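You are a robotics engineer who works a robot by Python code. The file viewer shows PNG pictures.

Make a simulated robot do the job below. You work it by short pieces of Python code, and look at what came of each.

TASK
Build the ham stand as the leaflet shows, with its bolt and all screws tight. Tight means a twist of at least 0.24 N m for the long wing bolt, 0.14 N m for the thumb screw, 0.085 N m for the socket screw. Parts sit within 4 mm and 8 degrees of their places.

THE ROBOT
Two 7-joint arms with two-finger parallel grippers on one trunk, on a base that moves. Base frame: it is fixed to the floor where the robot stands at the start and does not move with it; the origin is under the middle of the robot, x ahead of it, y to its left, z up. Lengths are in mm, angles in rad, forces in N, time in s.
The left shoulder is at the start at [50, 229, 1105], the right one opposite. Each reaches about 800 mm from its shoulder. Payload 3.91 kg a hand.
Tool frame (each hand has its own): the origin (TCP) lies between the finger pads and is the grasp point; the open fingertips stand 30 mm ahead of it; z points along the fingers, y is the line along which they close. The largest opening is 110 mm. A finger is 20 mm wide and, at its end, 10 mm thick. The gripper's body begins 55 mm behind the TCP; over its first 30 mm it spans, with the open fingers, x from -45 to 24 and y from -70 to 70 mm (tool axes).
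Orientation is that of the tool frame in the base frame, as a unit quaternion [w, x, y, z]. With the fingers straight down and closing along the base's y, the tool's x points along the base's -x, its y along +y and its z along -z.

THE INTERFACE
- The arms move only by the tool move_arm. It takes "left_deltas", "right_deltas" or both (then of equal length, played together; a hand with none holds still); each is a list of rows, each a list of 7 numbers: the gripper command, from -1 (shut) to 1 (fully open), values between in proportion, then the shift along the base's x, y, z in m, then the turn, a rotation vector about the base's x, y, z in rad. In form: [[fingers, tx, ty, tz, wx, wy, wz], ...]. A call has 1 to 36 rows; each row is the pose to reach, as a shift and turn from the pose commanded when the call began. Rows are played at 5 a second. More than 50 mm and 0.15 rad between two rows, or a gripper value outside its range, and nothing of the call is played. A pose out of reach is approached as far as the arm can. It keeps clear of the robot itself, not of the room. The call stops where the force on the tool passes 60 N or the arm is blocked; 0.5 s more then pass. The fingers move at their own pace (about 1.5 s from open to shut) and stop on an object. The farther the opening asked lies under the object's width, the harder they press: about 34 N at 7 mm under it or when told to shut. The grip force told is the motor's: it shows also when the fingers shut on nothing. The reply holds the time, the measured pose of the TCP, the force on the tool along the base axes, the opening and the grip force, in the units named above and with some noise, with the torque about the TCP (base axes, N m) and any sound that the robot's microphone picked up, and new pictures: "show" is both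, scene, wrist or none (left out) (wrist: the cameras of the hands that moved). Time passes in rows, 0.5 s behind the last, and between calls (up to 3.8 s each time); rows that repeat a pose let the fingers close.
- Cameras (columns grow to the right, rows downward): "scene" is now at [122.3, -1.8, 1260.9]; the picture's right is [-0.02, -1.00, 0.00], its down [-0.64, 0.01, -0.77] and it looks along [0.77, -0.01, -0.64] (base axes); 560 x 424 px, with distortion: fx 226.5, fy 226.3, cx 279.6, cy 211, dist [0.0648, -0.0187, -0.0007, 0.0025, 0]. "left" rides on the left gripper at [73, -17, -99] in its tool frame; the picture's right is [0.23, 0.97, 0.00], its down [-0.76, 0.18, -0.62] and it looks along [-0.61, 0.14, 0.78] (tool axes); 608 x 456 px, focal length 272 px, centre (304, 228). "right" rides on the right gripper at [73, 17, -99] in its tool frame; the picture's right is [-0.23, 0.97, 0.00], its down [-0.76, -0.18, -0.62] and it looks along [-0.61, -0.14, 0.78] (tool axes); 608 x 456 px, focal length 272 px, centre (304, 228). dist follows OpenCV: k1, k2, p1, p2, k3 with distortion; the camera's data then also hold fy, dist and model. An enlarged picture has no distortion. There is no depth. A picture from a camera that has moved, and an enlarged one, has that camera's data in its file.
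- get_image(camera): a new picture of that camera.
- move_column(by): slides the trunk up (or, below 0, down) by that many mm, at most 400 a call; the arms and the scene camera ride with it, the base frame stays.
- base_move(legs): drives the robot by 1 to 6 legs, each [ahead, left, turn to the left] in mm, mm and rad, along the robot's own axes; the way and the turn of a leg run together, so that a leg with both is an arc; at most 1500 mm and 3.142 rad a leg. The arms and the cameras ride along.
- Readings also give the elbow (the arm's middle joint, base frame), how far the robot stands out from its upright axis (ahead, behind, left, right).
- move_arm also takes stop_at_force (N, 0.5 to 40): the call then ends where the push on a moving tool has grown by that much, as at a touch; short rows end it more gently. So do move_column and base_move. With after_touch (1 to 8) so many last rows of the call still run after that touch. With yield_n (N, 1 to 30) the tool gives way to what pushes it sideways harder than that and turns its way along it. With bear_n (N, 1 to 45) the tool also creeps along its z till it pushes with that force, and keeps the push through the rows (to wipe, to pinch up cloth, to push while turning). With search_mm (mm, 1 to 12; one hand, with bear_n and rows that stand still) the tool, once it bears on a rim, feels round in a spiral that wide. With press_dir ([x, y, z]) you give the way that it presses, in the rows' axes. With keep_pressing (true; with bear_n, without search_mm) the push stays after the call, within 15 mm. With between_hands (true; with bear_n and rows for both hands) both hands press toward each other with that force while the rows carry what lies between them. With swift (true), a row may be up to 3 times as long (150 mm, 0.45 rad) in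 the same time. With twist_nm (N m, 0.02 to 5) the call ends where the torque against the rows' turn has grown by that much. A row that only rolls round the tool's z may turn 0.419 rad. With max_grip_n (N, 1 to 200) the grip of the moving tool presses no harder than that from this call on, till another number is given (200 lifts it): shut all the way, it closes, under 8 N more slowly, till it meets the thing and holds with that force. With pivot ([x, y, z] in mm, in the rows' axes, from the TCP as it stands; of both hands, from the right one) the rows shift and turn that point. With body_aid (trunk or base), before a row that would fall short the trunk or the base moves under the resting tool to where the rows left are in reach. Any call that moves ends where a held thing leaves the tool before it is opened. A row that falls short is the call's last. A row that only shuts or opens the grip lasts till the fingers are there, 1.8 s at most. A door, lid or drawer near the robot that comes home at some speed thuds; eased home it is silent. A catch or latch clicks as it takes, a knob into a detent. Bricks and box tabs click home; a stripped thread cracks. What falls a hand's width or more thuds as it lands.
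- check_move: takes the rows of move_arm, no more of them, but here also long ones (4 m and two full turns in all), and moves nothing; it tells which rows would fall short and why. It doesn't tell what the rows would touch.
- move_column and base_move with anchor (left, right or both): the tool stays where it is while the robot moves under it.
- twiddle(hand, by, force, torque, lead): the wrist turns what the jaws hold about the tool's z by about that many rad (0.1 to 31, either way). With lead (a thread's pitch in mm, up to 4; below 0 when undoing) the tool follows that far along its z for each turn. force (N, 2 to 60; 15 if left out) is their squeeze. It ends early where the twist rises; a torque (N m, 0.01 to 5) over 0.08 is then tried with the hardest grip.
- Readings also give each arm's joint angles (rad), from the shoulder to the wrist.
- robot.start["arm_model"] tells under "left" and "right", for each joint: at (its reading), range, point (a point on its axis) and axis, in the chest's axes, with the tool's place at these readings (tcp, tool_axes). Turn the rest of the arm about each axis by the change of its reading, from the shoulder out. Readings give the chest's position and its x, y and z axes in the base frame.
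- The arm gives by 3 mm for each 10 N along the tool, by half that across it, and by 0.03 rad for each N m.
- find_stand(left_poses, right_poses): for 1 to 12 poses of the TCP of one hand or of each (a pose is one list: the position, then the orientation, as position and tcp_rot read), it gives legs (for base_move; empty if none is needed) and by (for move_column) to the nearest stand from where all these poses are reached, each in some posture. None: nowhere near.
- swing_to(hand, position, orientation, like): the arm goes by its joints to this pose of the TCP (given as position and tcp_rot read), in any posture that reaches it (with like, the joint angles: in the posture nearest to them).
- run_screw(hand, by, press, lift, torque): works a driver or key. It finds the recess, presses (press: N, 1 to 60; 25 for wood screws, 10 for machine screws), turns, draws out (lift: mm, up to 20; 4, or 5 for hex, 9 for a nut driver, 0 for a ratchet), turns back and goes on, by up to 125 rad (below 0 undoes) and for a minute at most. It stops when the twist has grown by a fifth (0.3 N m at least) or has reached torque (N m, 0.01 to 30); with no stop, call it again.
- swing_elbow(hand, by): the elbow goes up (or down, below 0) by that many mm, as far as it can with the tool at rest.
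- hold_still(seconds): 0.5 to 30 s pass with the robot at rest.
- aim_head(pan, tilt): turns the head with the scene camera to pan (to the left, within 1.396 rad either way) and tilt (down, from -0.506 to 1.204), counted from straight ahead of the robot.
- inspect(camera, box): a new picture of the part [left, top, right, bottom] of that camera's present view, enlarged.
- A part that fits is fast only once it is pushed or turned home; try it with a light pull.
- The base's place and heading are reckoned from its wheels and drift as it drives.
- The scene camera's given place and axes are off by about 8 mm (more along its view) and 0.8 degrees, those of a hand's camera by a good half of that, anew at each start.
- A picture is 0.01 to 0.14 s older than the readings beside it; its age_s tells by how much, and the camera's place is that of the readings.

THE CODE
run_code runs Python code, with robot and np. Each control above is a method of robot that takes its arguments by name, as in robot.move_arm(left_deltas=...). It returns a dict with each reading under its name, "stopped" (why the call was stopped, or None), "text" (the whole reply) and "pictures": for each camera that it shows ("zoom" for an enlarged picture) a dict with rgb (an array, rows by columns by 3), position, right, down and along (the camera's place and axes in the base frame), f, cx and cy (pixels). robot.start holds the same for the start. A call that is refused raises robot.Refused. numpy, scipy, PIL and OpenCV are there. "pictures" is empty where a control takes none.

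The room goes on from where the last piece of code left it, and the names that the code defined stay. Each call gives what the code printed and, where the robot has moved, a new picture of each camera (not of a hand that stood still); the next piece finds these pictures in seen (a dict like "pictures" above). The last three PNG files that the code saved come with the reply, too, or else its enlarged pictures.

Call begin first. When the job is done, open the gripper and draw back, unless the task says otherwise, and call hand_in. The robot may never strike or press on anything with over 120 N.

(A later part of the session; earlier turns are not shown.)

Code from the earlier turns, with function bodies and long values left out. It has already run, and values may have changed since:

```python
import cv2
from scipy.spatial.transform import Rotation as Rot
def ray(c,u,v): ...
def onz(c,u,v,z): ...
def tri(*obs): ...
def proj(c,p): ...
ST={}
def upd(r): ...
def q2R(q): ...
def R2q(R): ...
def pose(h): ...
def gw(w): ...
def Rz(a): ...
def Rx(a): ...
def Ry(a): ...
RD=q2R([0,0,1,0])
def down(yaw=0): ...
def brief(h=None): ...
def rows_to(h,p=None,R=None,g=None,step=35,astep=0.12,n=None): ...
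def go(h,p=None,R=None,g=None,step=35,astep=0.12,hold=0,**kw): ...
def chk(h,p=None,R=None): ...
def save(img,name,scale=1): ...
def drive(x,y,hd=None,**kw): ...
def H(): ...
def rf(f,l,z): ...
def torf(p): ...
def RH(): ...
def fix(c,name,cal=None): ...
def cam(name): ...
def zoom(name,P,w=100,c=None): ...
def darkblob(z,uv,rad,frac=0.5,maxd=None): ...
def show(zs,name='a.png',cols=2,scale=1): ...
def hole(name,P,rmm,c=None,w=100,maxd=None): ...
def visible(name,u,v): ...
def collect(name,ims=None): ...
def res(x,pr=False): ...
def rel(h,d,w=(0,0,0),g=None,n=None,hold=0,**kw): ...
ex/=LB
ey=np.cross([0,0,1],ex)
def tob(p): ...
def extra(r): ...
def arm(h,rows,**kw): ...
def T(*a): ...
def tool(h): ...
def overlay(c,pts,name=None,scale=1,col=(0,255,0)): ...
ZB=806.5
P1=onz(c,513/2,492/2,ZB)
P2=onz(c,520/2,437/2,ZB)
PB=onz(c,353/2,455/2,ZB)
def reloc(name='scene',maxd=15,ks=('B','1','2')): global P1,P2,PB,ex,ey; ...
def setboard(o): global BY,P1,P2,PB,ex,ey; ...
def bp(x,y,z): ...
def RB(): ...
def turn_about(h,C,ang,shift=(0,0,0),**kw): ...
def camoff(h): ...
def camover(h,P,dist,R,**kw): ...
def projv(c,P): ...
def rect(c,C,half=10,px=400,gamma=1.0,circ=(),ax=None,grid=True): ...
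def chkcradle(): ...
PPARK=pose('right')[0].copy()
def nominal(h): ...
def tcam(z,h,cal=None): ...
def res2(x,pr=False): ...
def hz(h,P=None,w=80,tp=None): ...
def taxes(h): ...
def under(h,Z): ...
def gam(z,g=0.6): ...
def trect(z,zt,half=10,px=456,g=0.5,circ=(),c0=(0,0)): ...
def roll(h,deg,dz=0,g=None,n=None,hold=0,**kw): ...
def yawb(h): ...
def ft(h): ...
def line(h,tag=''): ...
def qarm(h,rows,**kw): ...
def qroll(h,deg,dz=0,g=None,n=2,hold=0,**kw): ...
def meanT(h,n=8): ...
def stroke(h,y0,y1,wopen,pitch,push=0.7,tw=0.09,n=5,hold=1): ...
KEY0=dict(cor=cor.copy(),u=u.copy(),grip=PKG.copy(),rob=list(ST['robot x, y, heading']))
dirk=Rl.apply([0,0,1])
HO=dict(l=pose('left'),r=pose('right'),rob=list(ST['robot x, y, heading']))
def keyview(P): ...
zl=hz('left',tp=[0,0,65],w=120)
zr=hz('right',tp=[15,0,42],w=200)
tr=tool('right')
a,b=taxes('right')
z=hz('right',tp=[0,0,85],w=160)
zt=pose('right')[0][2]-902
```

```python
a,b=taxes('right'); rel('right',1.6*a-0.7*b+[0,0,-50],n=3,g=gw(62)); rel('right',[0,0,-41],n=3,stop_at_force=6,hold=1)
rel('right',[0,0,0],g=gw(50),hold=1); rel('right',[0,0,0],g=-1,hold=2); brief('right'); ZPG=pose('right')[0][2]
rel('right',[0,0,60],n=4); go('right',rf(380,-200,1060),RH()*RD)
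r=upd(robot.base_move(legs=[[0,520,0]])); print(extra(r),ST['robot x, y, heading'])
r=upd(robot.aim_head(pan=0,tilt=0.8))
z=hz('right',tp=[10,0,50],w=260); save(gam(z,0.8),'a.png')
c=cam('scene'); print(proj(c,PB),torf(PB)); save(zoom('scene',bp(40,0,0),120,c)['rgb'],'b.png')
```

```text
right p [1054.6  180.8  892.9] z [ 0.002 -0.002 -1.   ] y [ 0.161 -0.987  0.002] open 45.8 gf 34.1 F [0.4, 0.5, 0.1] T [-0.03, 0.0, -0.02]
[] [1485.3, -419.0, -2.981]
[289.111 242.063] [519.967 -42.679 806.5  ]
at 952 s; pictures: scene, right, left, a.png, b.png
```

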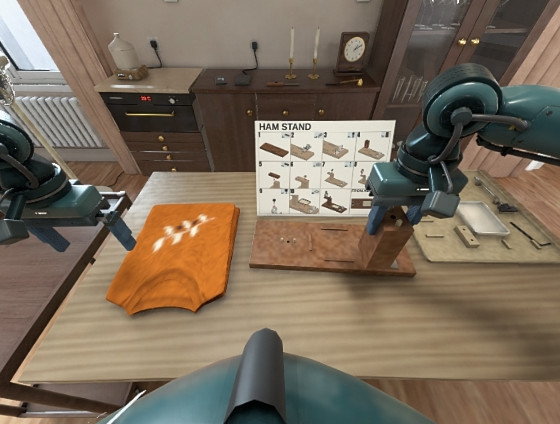

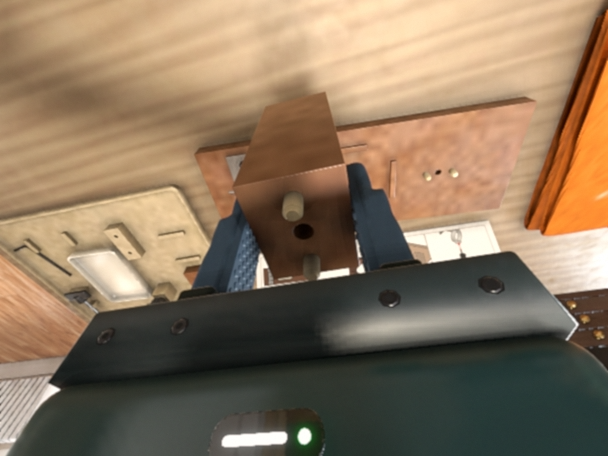

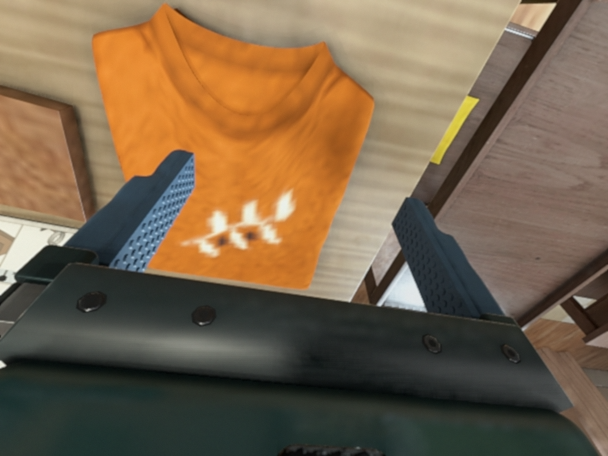

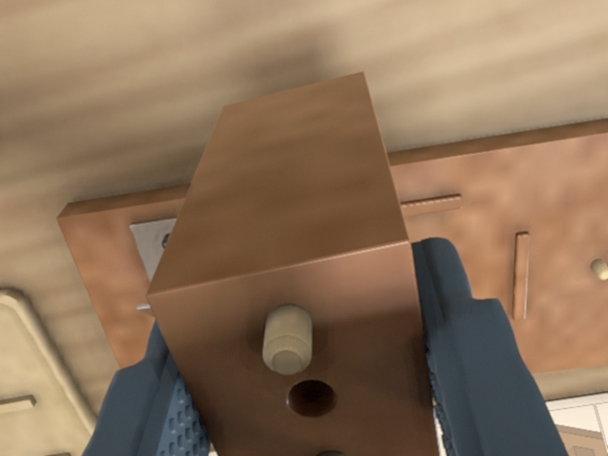

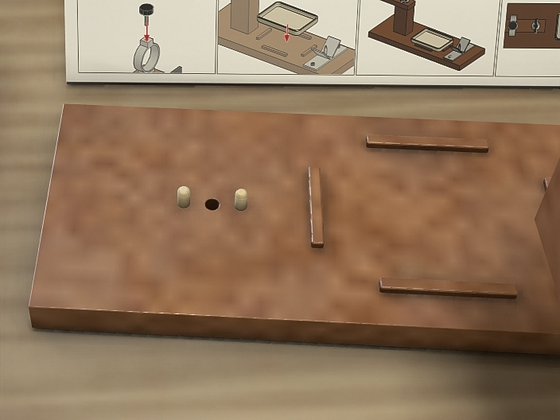

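```python
z,e,im=hole('scene',PB,4.3,w=80,maxd=15); B1=onz(z,*e[0],ZB); print(B1-PB); zB=z
go('right',rf(420,-170,1060),RH()*Rx(75)*RD,hold=1)
go('left',rf(400,150,1040),RH()*Rz(15)*Rx(-80)*RD,hold=2); brief()
PBOT=tool('right')([0,0,110.5])
zl=hz('left',PBOT,140)
p,R=pose('right')
show([gam(zl,0.7),rect(zl,PBOT,40,456,0.7,ax=(R.apply([1,0,0]),R.apply([0,1,0])))])
```

```text
[-1.267 -3.209  0.   ]
left p [1113.4 -631.5 1042.5] z [-0.403  0.898 -0.175] y [ 0.076 -0.158 -0.985] open 109.9 gf 0.0 F [0.0, 0.2, 0.6] T [0.01, -0.01, 0.02]
right p [1043.  -319.1 1059.8] z [ 0.159 -0.952 -0.263] y [ 0.044 -0.259  0.965] open 45.8 gf 34.1 F [0.4, -0.2, -2.6] T [0.13, -0.03, 0.01]
at 957 s; pictures: scene, right, left, a.png
```

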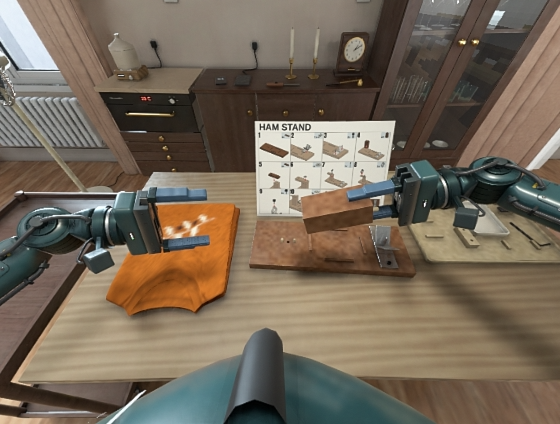

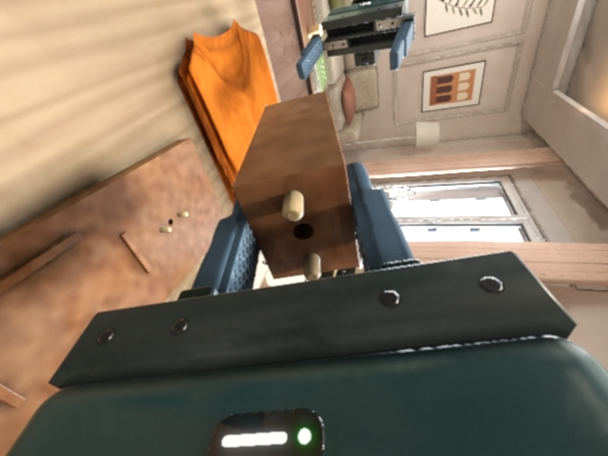

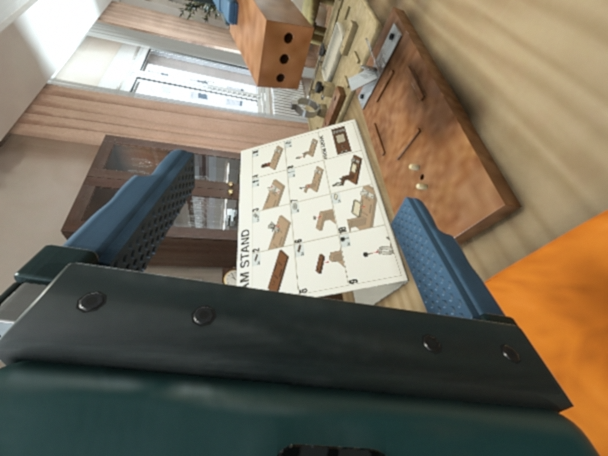

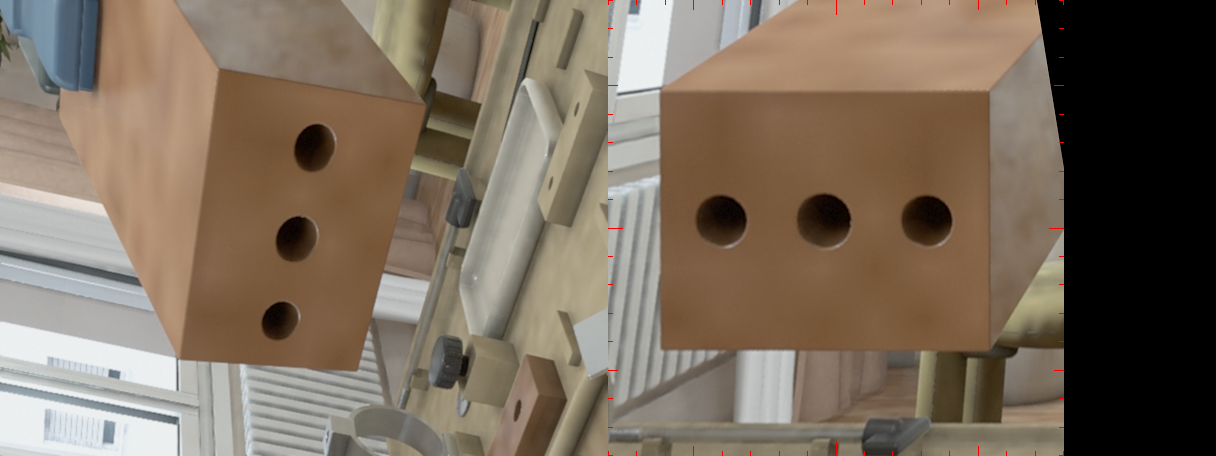

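```python
dB=B1-PB; PB=PB+dB; P1=P1+dB; P2=P2+dB
go('left',rf(400,280,1000),RH()*Rz(15)*Rx(-60)*RD)
go('right',rf(420,-150,1030),RH()*RD)
R=RB()*Rz(-90)*RD
go('right',bp(62,0,200),R); go('right',bp(62,0,112+22),R,hold=2); brief('right')
z=hz('right',tp=[50,0,125],w=170); zt=pose('right')[0][2]-ZB-1
show([gam(z,0.8),trect(z,zt,40,456,0.7,c0=(62,0)),trect(z,110.5,40,456,0.7,c0=(30,0))],cols=3,scale=0.8)
```

```text
right p [ 958.5 -404.   940.8] z [ 0.004  0.002 -1.   ] y [-0.995 -0.096 -0.004] open 45.8 gf 34.0 F [-0.1, -0.5, -2.3] T [0.0, 0.04, 0.01]
at 965 s; pictures: scene, right, left, a.png
```

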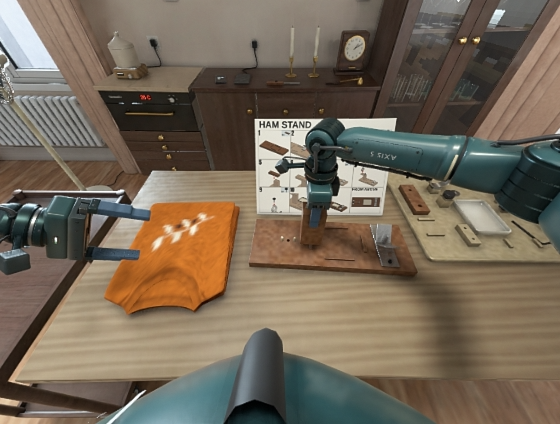

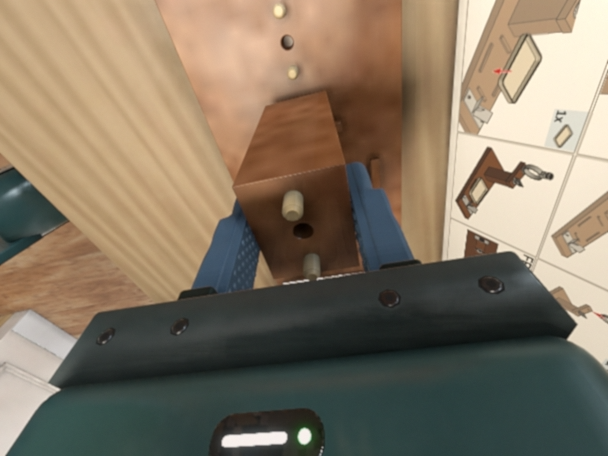

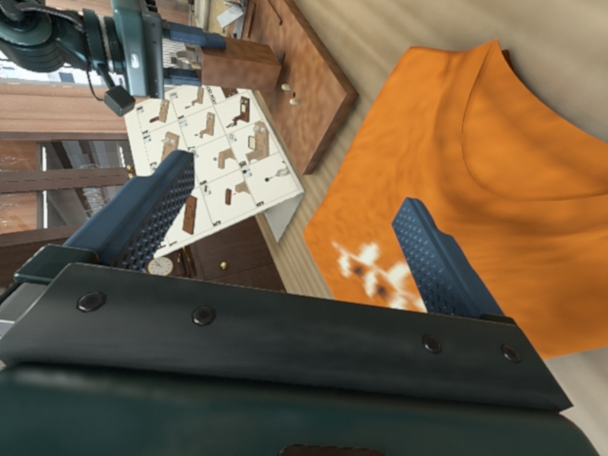

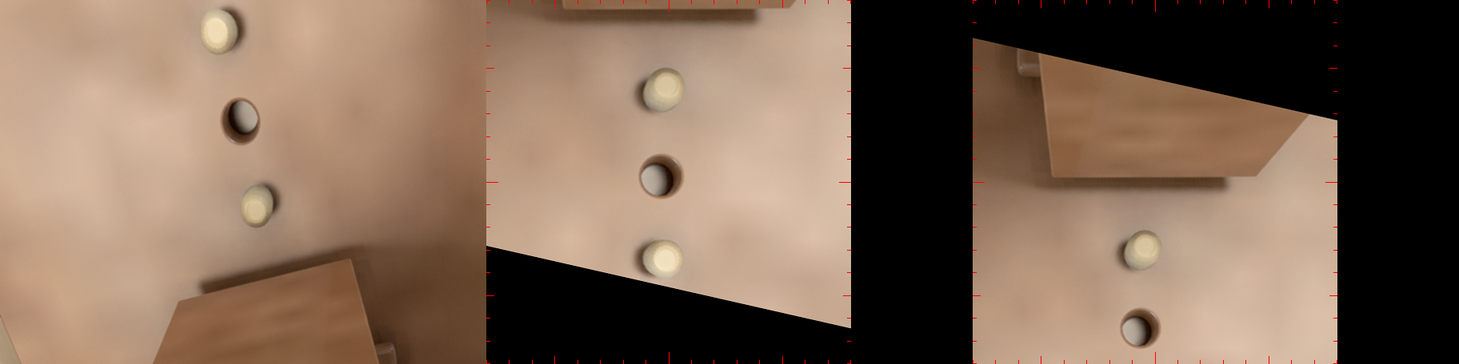

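```python
zf=hz('right',tp=[10,0,110],w=400); zt=pose('right')[0][2]-ZB-1
im=trect(zf,zt,100,1000,0.8,c0=(10,0))
g=cv2.GaussianBlur(im.astype(np.float32),(0,0),1.5); ch=(g[...,0]-g[...,1])/(g[...,0]+1)
for x0 in(110,890):
    pts=[]
    for y in range(200,800,10):
        seg=ch[y,x0-40:x0+40]
        if g[y,x0-40:x0+40].sum(1).min()<30: continue
        d=np.abs(np.gradient(seg)); pts.append((y,x0-40+np.argmax(d),d.max()))
    pts=np.array(pts); 
    for k in range(3):
        co=np.polyfit(pts[:,0],pts[:,1],1); e=pts[:,1]-np.polyval(co,pts[:,0]); pts=pts[np.abs(e)<max(1.5,1.5*e.std())]
    print(x0,len(pts),np.degrees(co[0]),(np.polyval(co,500)-500)/5,e.std())
save(im,'a.png',0.6)
```

```text
110 51 -0.3034885294064984 -81.2262549008065 0.5563202687947394
890 51 -0.17924773886610587 78.29022215444054 0.7670710333066846
at 965 s; pictures: a.png
```

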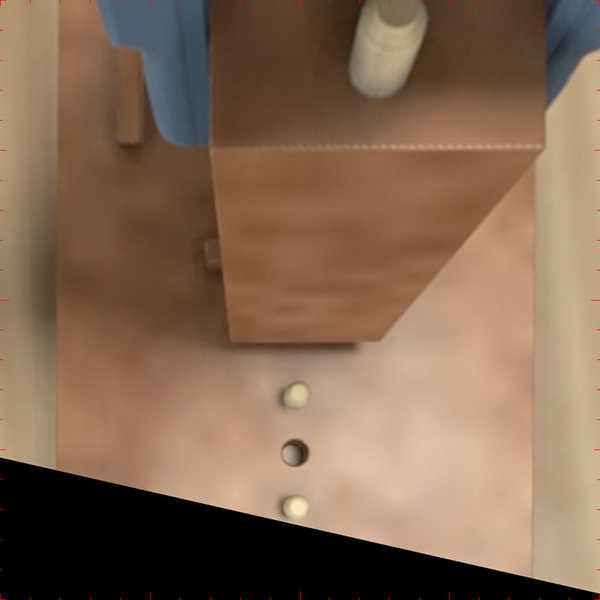

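```python
a,b=taxes('right'); rel('right',-1.3*a-60.9*b+[0,0,-7],[0,0,np.radians(-0.4)],n=5,hold=2); brief('right')
go('left',bp(-190,50,95),RB()*Rz(0)*Rx(-78)*RD,hold=2)
z=hz('right',tp=[30,0,115],w=400); zt=pose('right')[0][2]-ZB-1
zl=hz('left',bp(-10,0,10),100); zs=zoom('scene',bp(0,-20,15),60); print(tob(zl['position']))
show([gam(zl,0.7),gam(zs,0.7),trect(z,zt,100,456,0.8,c0=(0,0))],cols=3,scale=0.8)
```

```text
right p [ 963.5 -463.3  933.8] z [-0.001  0.017 -1.   ] y [-0.996 -0.088 -0.001] open 46.0 gf 33.9 F [1.3, 3.7, 0.6] T [0.38, -0.07, -0.05]
  >> ['left hand out of reach, approached as far as the arm can: row 6 (row 6: joint 7 at its end (1 is at the shoulder); short by 11.0 mm and 0.017 rad)']
[-304.367  -89.941  164.741]
at 969 s; pictures: scene, right, left, a.png
```

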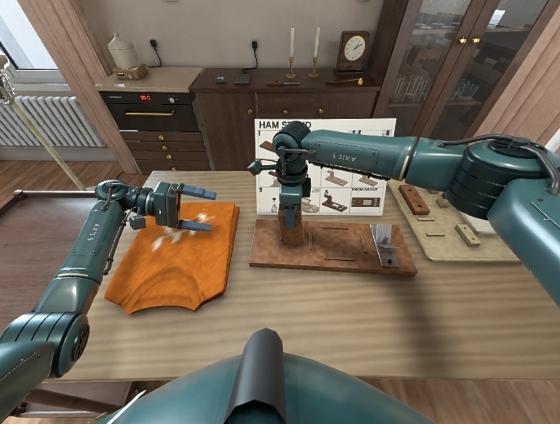

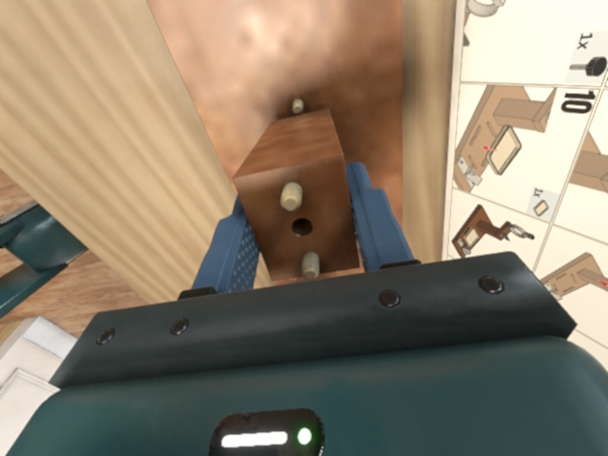

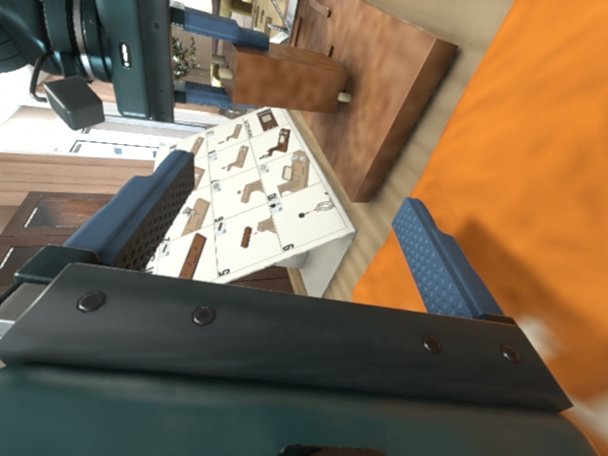

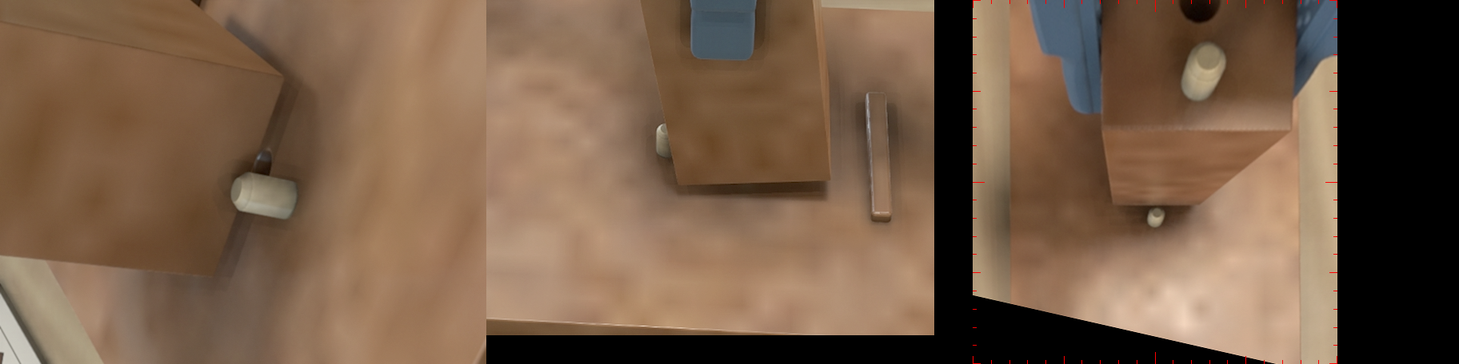

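```python
rel('right',3*ex+[0,0,4],n=2); rel('right',[0,0,30],n=3,hold=2); brief('right')
zl=hz('left',bp(0,0,15),100); zs=zoom('scene',bp(0,0,15),70)
z=hz('right',tp=[15,0,70],w=300)
show([gam(zl,0.7),gam(zs,0.7),gam(z,0.8)],cols=3,scale=0.8)
```

```text
right p [ 960.9 -460.1  966.6] z [-0.001 -0.001 -1.   ] y [-0.996 -0.089  0.001] open 45.9 gf 33.9 F [-0.5, -0.8, -2.7] T [0.01, 0.01, -0.03]
at 971 s; pictures: scene, right, a.png
```

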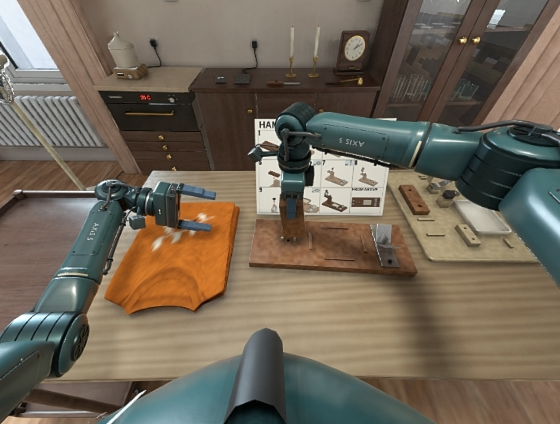

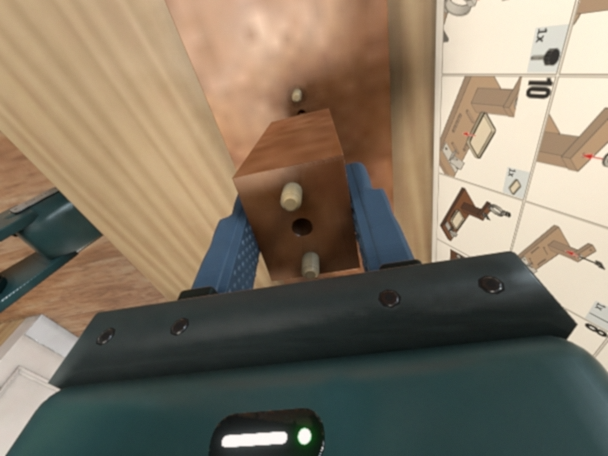

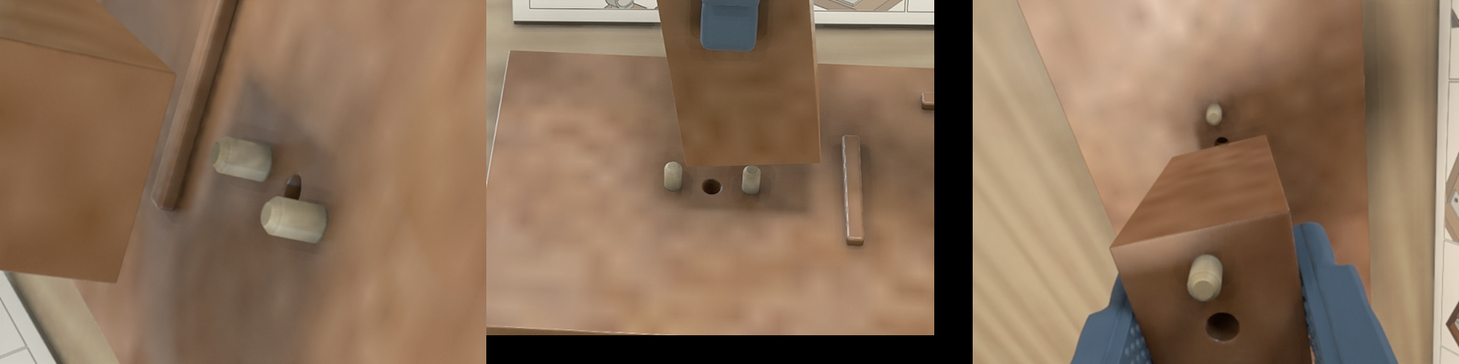

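```python
def edge_by_width(zt,uv1,uv2,W):
    o,d1=ray(zt,*uv1); _,d2=ray(zt,*uv2)
    A=np.array([d1,-d2]).T; s,*_=np.linalg.lstsq(A,np.array([0,-W,0]),rcond=None)
    return o+d1*s[0],o+d2*s[1]
b1,b2=edge_by_width(z['tool'],(1174/0.8-1216,156/0.8),(1266/0.8-1216,135/0.8),45.5); t1,t2=edge_by_width(z['tool'],(1111/0.8-1216,248/0.8),(1290/0.8-1216,209/0.8),45.5)
print(b1,b2,t1,t2); v=(b1+b2-t1-t2)/2; tilt=np.degrees(np.arctan2(-v[0],v[2])); print(tilt,np.linalg.norm(v))
R0=pose('right')[1]; Rt=Rot.from_rotvec(ey*np.radians(tilt))*RB()*Rz(-90)*RD
go('right',bp(140,0,160),Rt,hold=1); go('right',bp(140,0,122),Rt,step=15,stop_at_force=4)
r=rel('right',[0,0,-16],n=24,stop_at_force=4); brief('right')
rel('right',[0,0,0],g=gw(50),hold=1); rel('right',[0,0,0],g=gw(62),hold=1)
go('right',pose('right')[0]+[0,0,1],RB()*Rz(-90)*RD,hold=2); brief('right')
z=hz('right',tp=[15,0,50],w=300); zt=pose('right')[0][2]-ZB-1
show([gam(z,0.8),trect(z,zt-120,40,456,0.7),trect(z,zt,40,456,0.7)],cols=3,scale=0.8)
```

```text
[ 14.33  -22.373 120.538] [ 14.015  23.125 120.45 ] [ 29.763 -22.516  -0.813] [30.032 22.982 -0.69 ]
7.389944428356841 122.26115843806893
  >> ["stopped in row 15 (right hand): the force on the tool changed by as much as was asked; the commanded pose now lies on the row's line, as far along as the tool got"]
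STOP: stopped in row 15 (right hand): the force on the tool changed by as much as was asked; the commanded pose now lies on the row's line, as far along as the tool got
right p [ 953.  -324.8  923.6] z [ 0.011 -0.127 -0.992] y [-0.996 -0.091  0.   ] open 45.9 gf 34.0 F [0.7, -0.3, 0.3] T [0.07, 0.04, -0.01]
STOPPED stopped in row 15 (right hand): the force on the tool changed by as much as was asked; the commanded pose now lies on the row's line, as far along as the tool got
right p [ 952.8 -324.9  922.4] z [ 0.  0. -1.] y [-0.995 -0.099  0.   ] open 61.7 gf 0.0 F [-0.3, 0.1, -0.5] T [0.06, -0.04, 0.01]
at 980 s; pictures: scene, right, a.png
```

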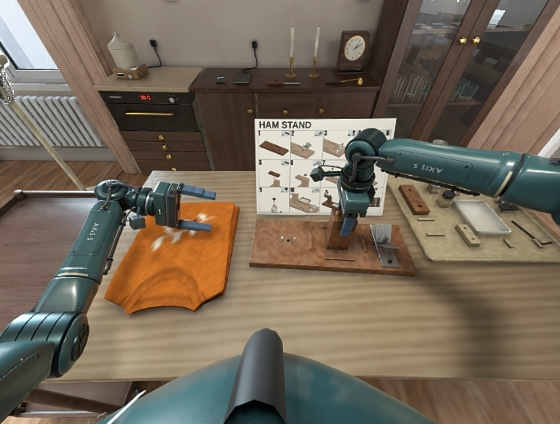

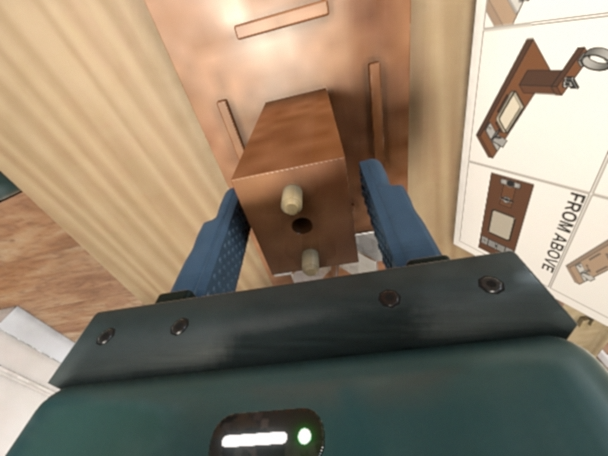

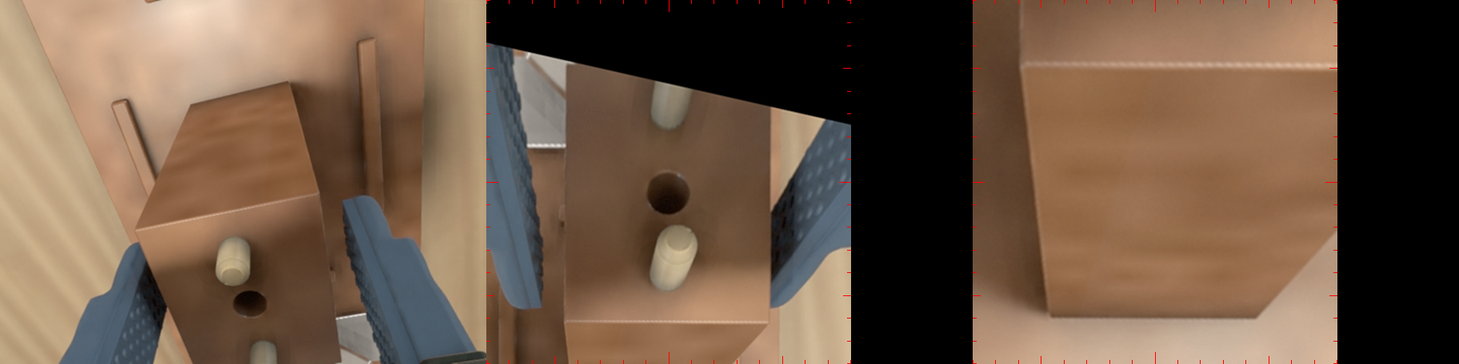

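```python
a,b=taxes('right'); rel('right',-1.3*b+[0,0,-15],n=3,hold=1,stop_at_force=5)
rel('right',[0,0,0],g=gw(50),hold=1); rel('right',[0,0,0],g=-1,hold=2); brief('right'); ZSEAT=pose('right')[0][2]
rel('right',[0,0,25],n=3); rel('right',-78*ex,n=4,hold=2); brief('right')
z=hz('right',tp=[45,0,110],w=190); zt=pose('right')[0][2]-ZB-1.5; zb=ZSEAT-ZB-1.5
show([trect(z,zt,40,456,0.7,c0=(62,0)),trect(z,zb,40,456,0.7,c0=(30,0))],cols=2); print(zt,zb)
```

```text
right p [ 953.9 -326.6  906.9] z [ 0.    -0.003 -1.   ] y [-0.995 -0.099  0.   ] open 45.9 gf 34.0 F [-0.8, -0.2, 0.1] T [0.02, -0.03, 0.03]
right p [ 960.1 -404.9  932.7] z [ 0.    -0.003 -1.   ] y [-0.995 -0.099  0.   ] open 45.9 gf 34.1 F [0.5, 0.0, -3.0] T [0.01, 0.01, -0.02]
124.70000000000005 98.89999999999998
at 985 s; pictures: scene, right, a.png
```

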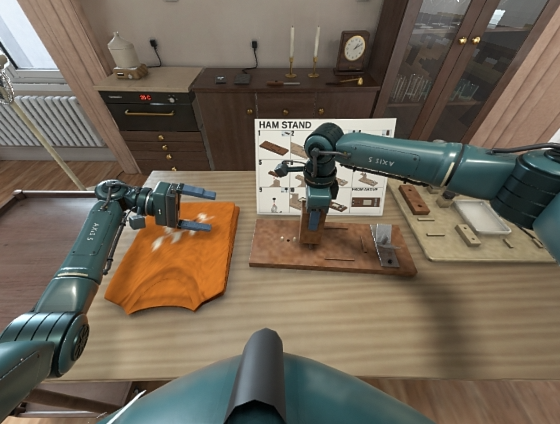

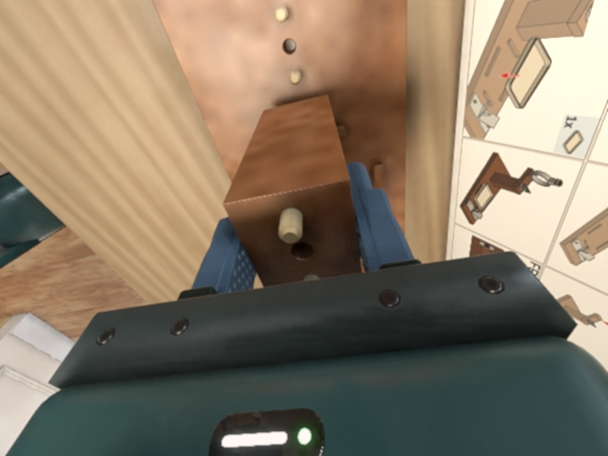

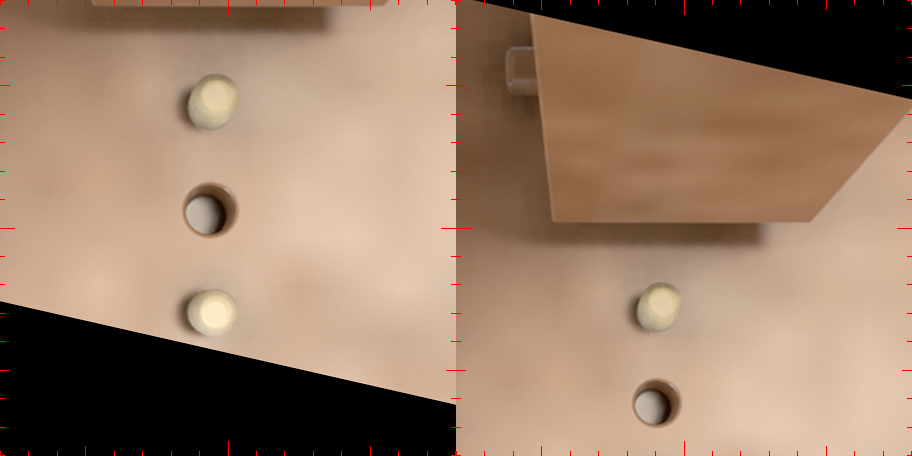

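```python
a,b=taxes('right'); rel('right',-2.75*a-58.9*b,n=5,hold=1); rel('right',[0,0,-8],n=4,hold=2,stop_at_force=3); brief('right')
def board_edges(h,zt,xs=(100,900),ys=(200,800),c0=(10,0)):
    zf=hz(h,tp=[10,0,110],w=400); im=trect(zf,zt,100,1000,0.8,c0=c0)
    g=cv2.GaussianBlur(im.astype(np.float32),(0,0),1.5); ch=(g[...,0]-g[...,1])/(g[...,0]+1); o=[]
    for x0 in xs:
        pts=[]
        for y in range(*ys,10):
            if g[y,x0-40:x0+40].sum(1).min()<30: continue
            d=np.abs(np.gradient(ch[y,x0-40:x0+40])); pts.append((y,x0-40+np.argmax(d),d.max()))
        pts=np.array(pts)
        for k in range(4):
            co=np.polyfit(pts[:,0],pts[:,1],1); e=pts[:,1]-np.polyval(co,pts[:,0]); pts=pts[np.abs(e)<max(1.5,1.5*e.std())]
        o.append((np.degrees(co[0]),(np.polyval(co,450)-499.5)/5,e.std(),len(pts)))
    return np.array(o),im
o,im=board_edges('right',pose('right')[0][2]-ZB-1.5,ys=(350,800)); print(o)
zs=zoom('scene',bp(15,-20,10),60); hgt=pose('right')[0][2]-ZSEAT
zl=hz('left',bp(-10,0,10),80)
show([gam(zl,0.7),rect(zs,bp(0,-22.7,hgt),40,456,0.7,ax=(ex,np.array([0,0,1.]))),rect(zs,bp(66,0,5),40,456,0.7),rect(zB,bp(0,0,0),40,456,0.7),rect(zB,bp(66,0,5),40,456,0.7)],cols=3,scale=0.8)
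```

```text
right p [ 963.8 -463.5  925.1] z [ 0.    -0.003 -1.   ] y [-0.995 -0.099  0.   ] open 45.9 gf 33.9 F [0.0, -0.1, -1.8] T [0.01, -0.01, -0.01]
[[ -0.458 -79.645   0.601  35.   ]
 [ -0.418  79.102   0.469  43.   ]]
at 988 s; pictures: scene, right, a.png
```

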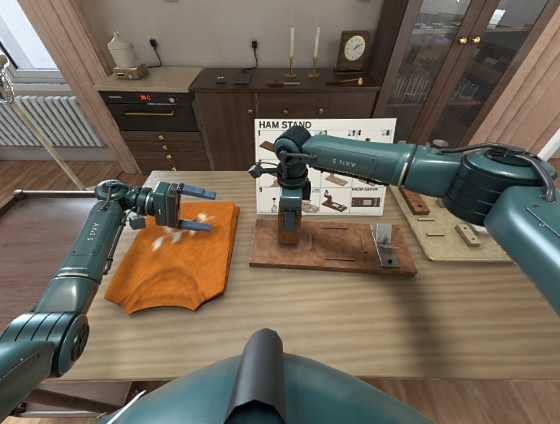

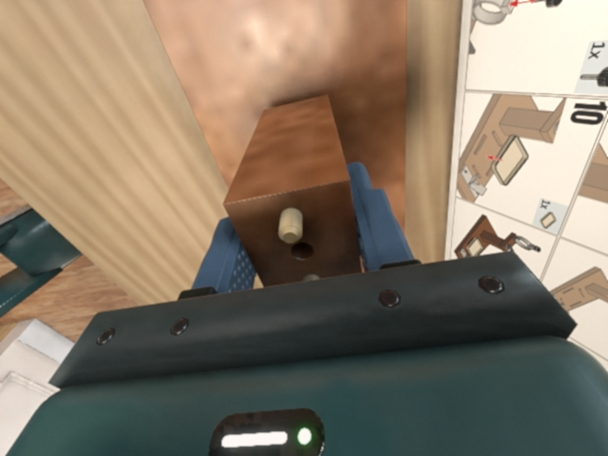

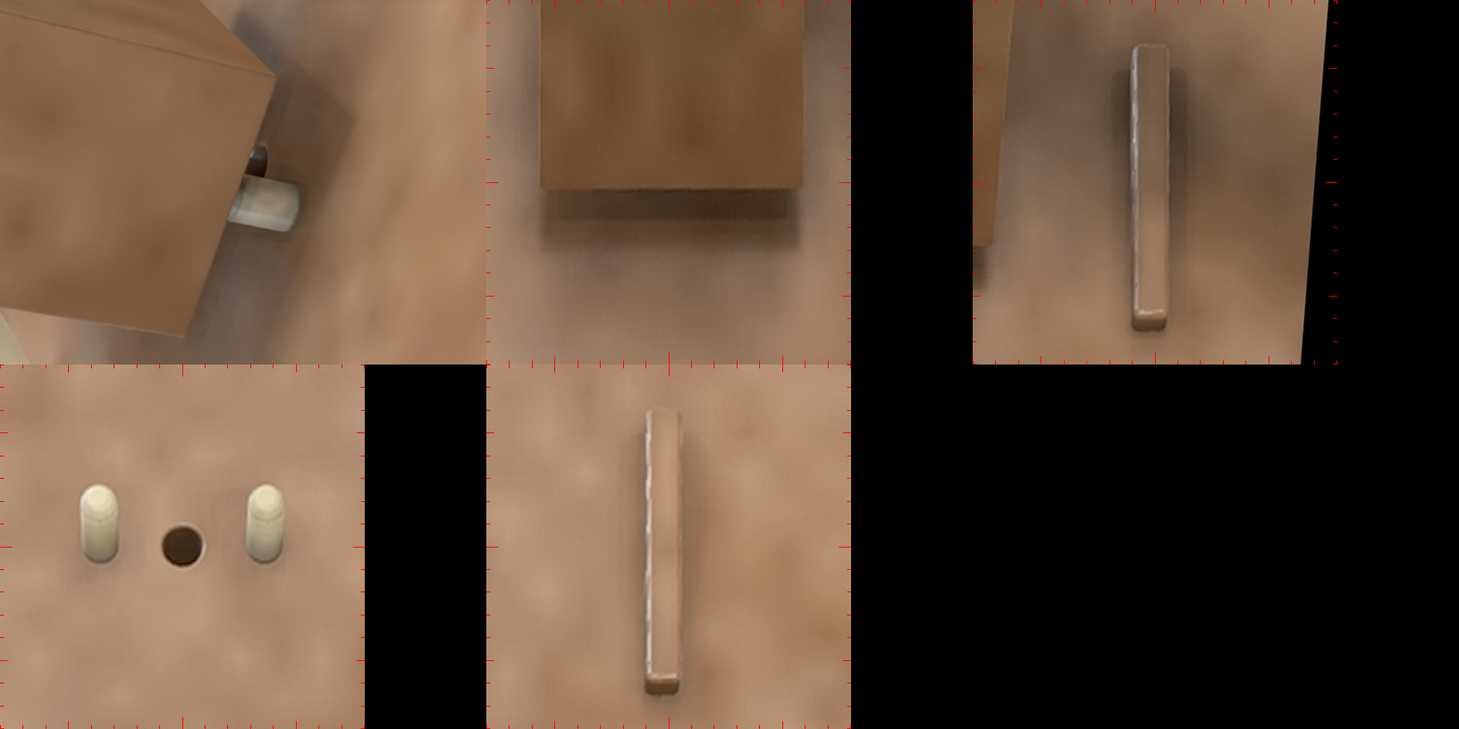

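```python
rel('right',-0.7*ex,[0,0,np.radians(-0.35)],hold=1)
r=rel('right',[0,0,-22],n=30,stop_at_force=6); brief('right'); print(pose('right')[0][2]-ZSEAT)
zl=hz('left',bp(-20,0,10),80); zs=zoom('scene',bp(0,-20,10),50); show([gam(zl,0.7),gam(zs,0.7)],scale=0.7)
```

```text
>> ["stopped in row 28 (right hand): the force on the tool changed by as much as was asked; the commanded pose now lies on the row's line, as far along as the tool got"]
STOP: stopped in row 28 (right hand): the force on the tool changed by as much as was asked; the commanded pose now lies on the row's line, as far along as the tool got
right p [ 964.6 -462.9  909.2] z [ 0.003 -0.003 -1.   ] y [-0.996 -0.089 -0.003] open 45.9 gf 33.6 F [-0.5, 0.6, 0.2] T [-0.05, -0.01, -0.01]
STOPPED stopped in row 28 (right hand): the force on the tool changed by as much as was asked; the commanded pose now lies on the row's line, as far along as the tool got
2.300000000000068
at 995 s; pictures: scene, right, a.png
```

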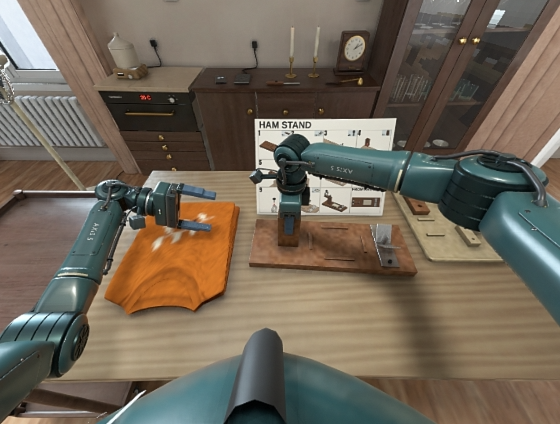

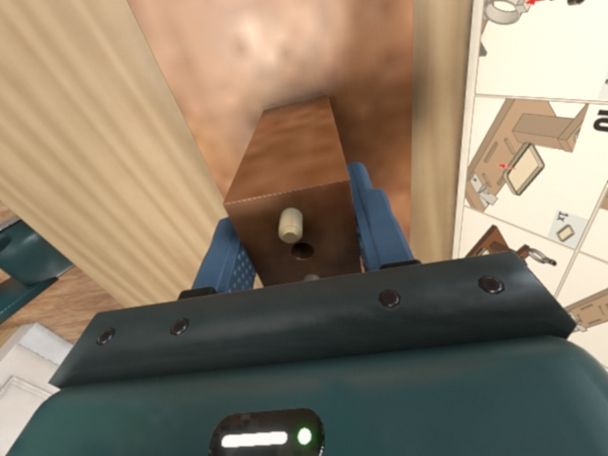

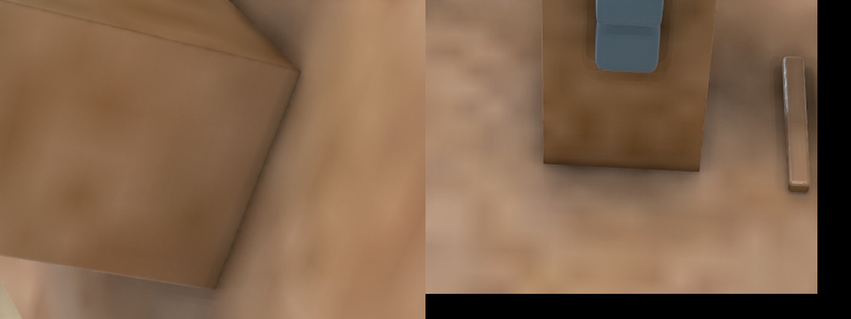

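```python
r=rel('right',[0,0,-8],n=16,stop_at_force=16); brief('right'); print(pose('right')[0][2]-ZSEAT)
zl2=hz('left',bp(-20,0,10),80); zs2=zoom('scene',bp(0,-20,10),50)
rel('right',[0,0,0],g=gw(52),hold=1); rel('right',[0,0,0],g=gw(70),hold=1); rel('right',[0,0,90],n=5,hold=2); brief('right')
z=hz('right',tp=[0,0,70],w=160); zt=pose('right')[0][2]-ZB-1.5-120
show([gam(zl2,0.7),gam(zs2,0.7),trect(z,zt,40,456,0.7)],cols=3,scale=0.7)
```

```text
right p [ 964.6 -462.9  909.2] z [ 0.003 -0.003 -1.   ] y [-0.996 -0.089 -0.003] open 45.9 gf 34.5 F [1.1, 1.7, 12.8] T [0.1, -0.07, 0.04]
2.300000000000068
right p [ 964.1 -464.3  991.3] z [ 0.003 -0.003 -1.   ] y [-0.996 -0.089 -0.003] open 70.3 gf 0.0 F [0.1, -0.2, 0.4] T [0.01, 0.03, -0.01]
at 1002 s; pictures: scene, right, a.png
```

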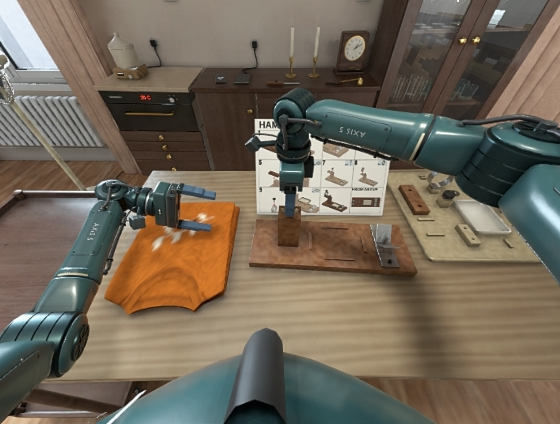

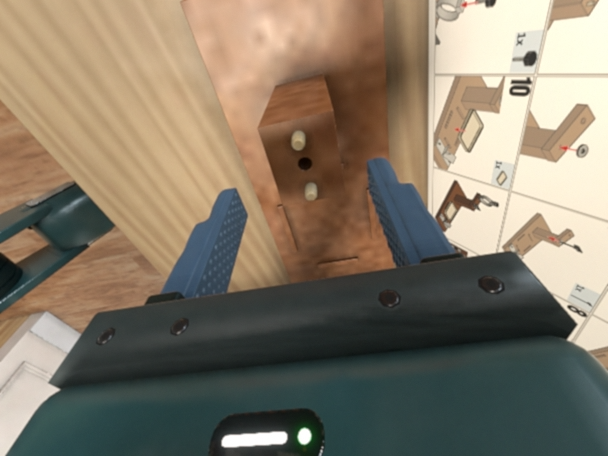

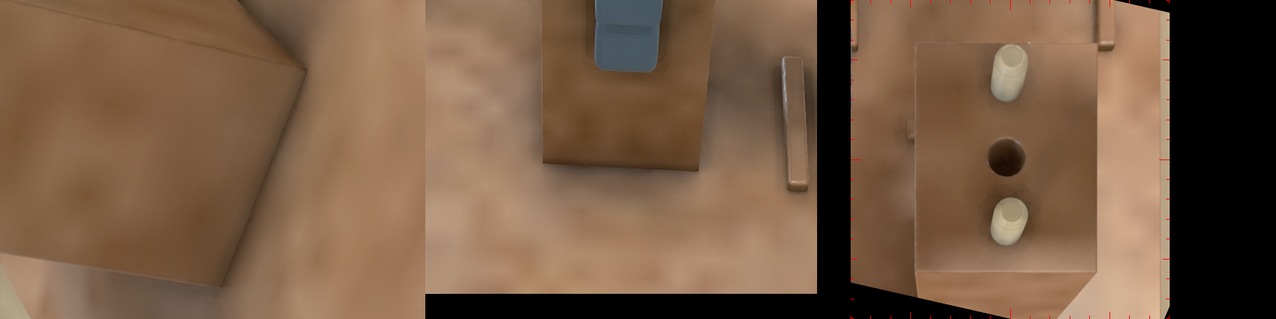

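```python
zs=zoom('scene',bp(0,-45,0),70); c=cam('scene')
im=rect(zs,bp(0,-45,0),45,900,0.7); g=cv2.GaussianBlur(im.astype(np.float32),(0,0),2).mean(2)
prof=g[:,350:550].mean(1); d=np.gradient(prof)
for lo,hi in((150,350),(700,880)):
    k=lo+np.argmax(np.abs(d[lo:hi])); print(-45+45-k/10)
save(im,'a.png',0.5)
```

```text
-22.3
-79.7
at 1002 s; pictures: a.png
```

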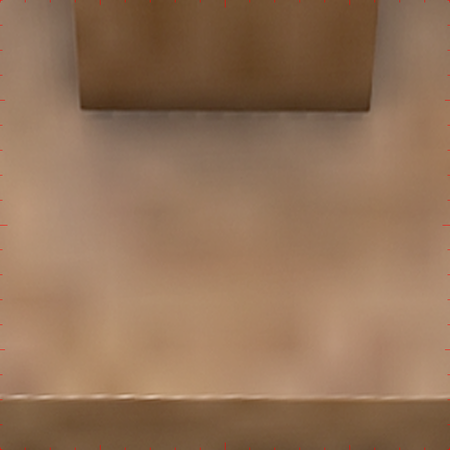

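```python
rel('right',[0,0,50]); go('right',rf(400,-230,1080),RH()*RD)
go('left',rf(380,300,1080),RH()*RD)
r=upd(robot.base_move(legs=[[0,-260,0]])); print(extra(r),ST['robot x, y, heading'])
go('right',rf(560,-229,990),RH()*Ry(-20)*RD,g=1,hold=2)
PA=rf(685,-225,806)
za=hz('right',PA,230); save(gam(za,0.8),'a.png',1.6)
zs=zoom('scene',PA,70); save(zs['rgb'],'b.png',1.6)
```

```text
[] [1447.3, -160.7, -2.979]
at 1014 s; pictures: scene, right, left, a.png, b.png
```

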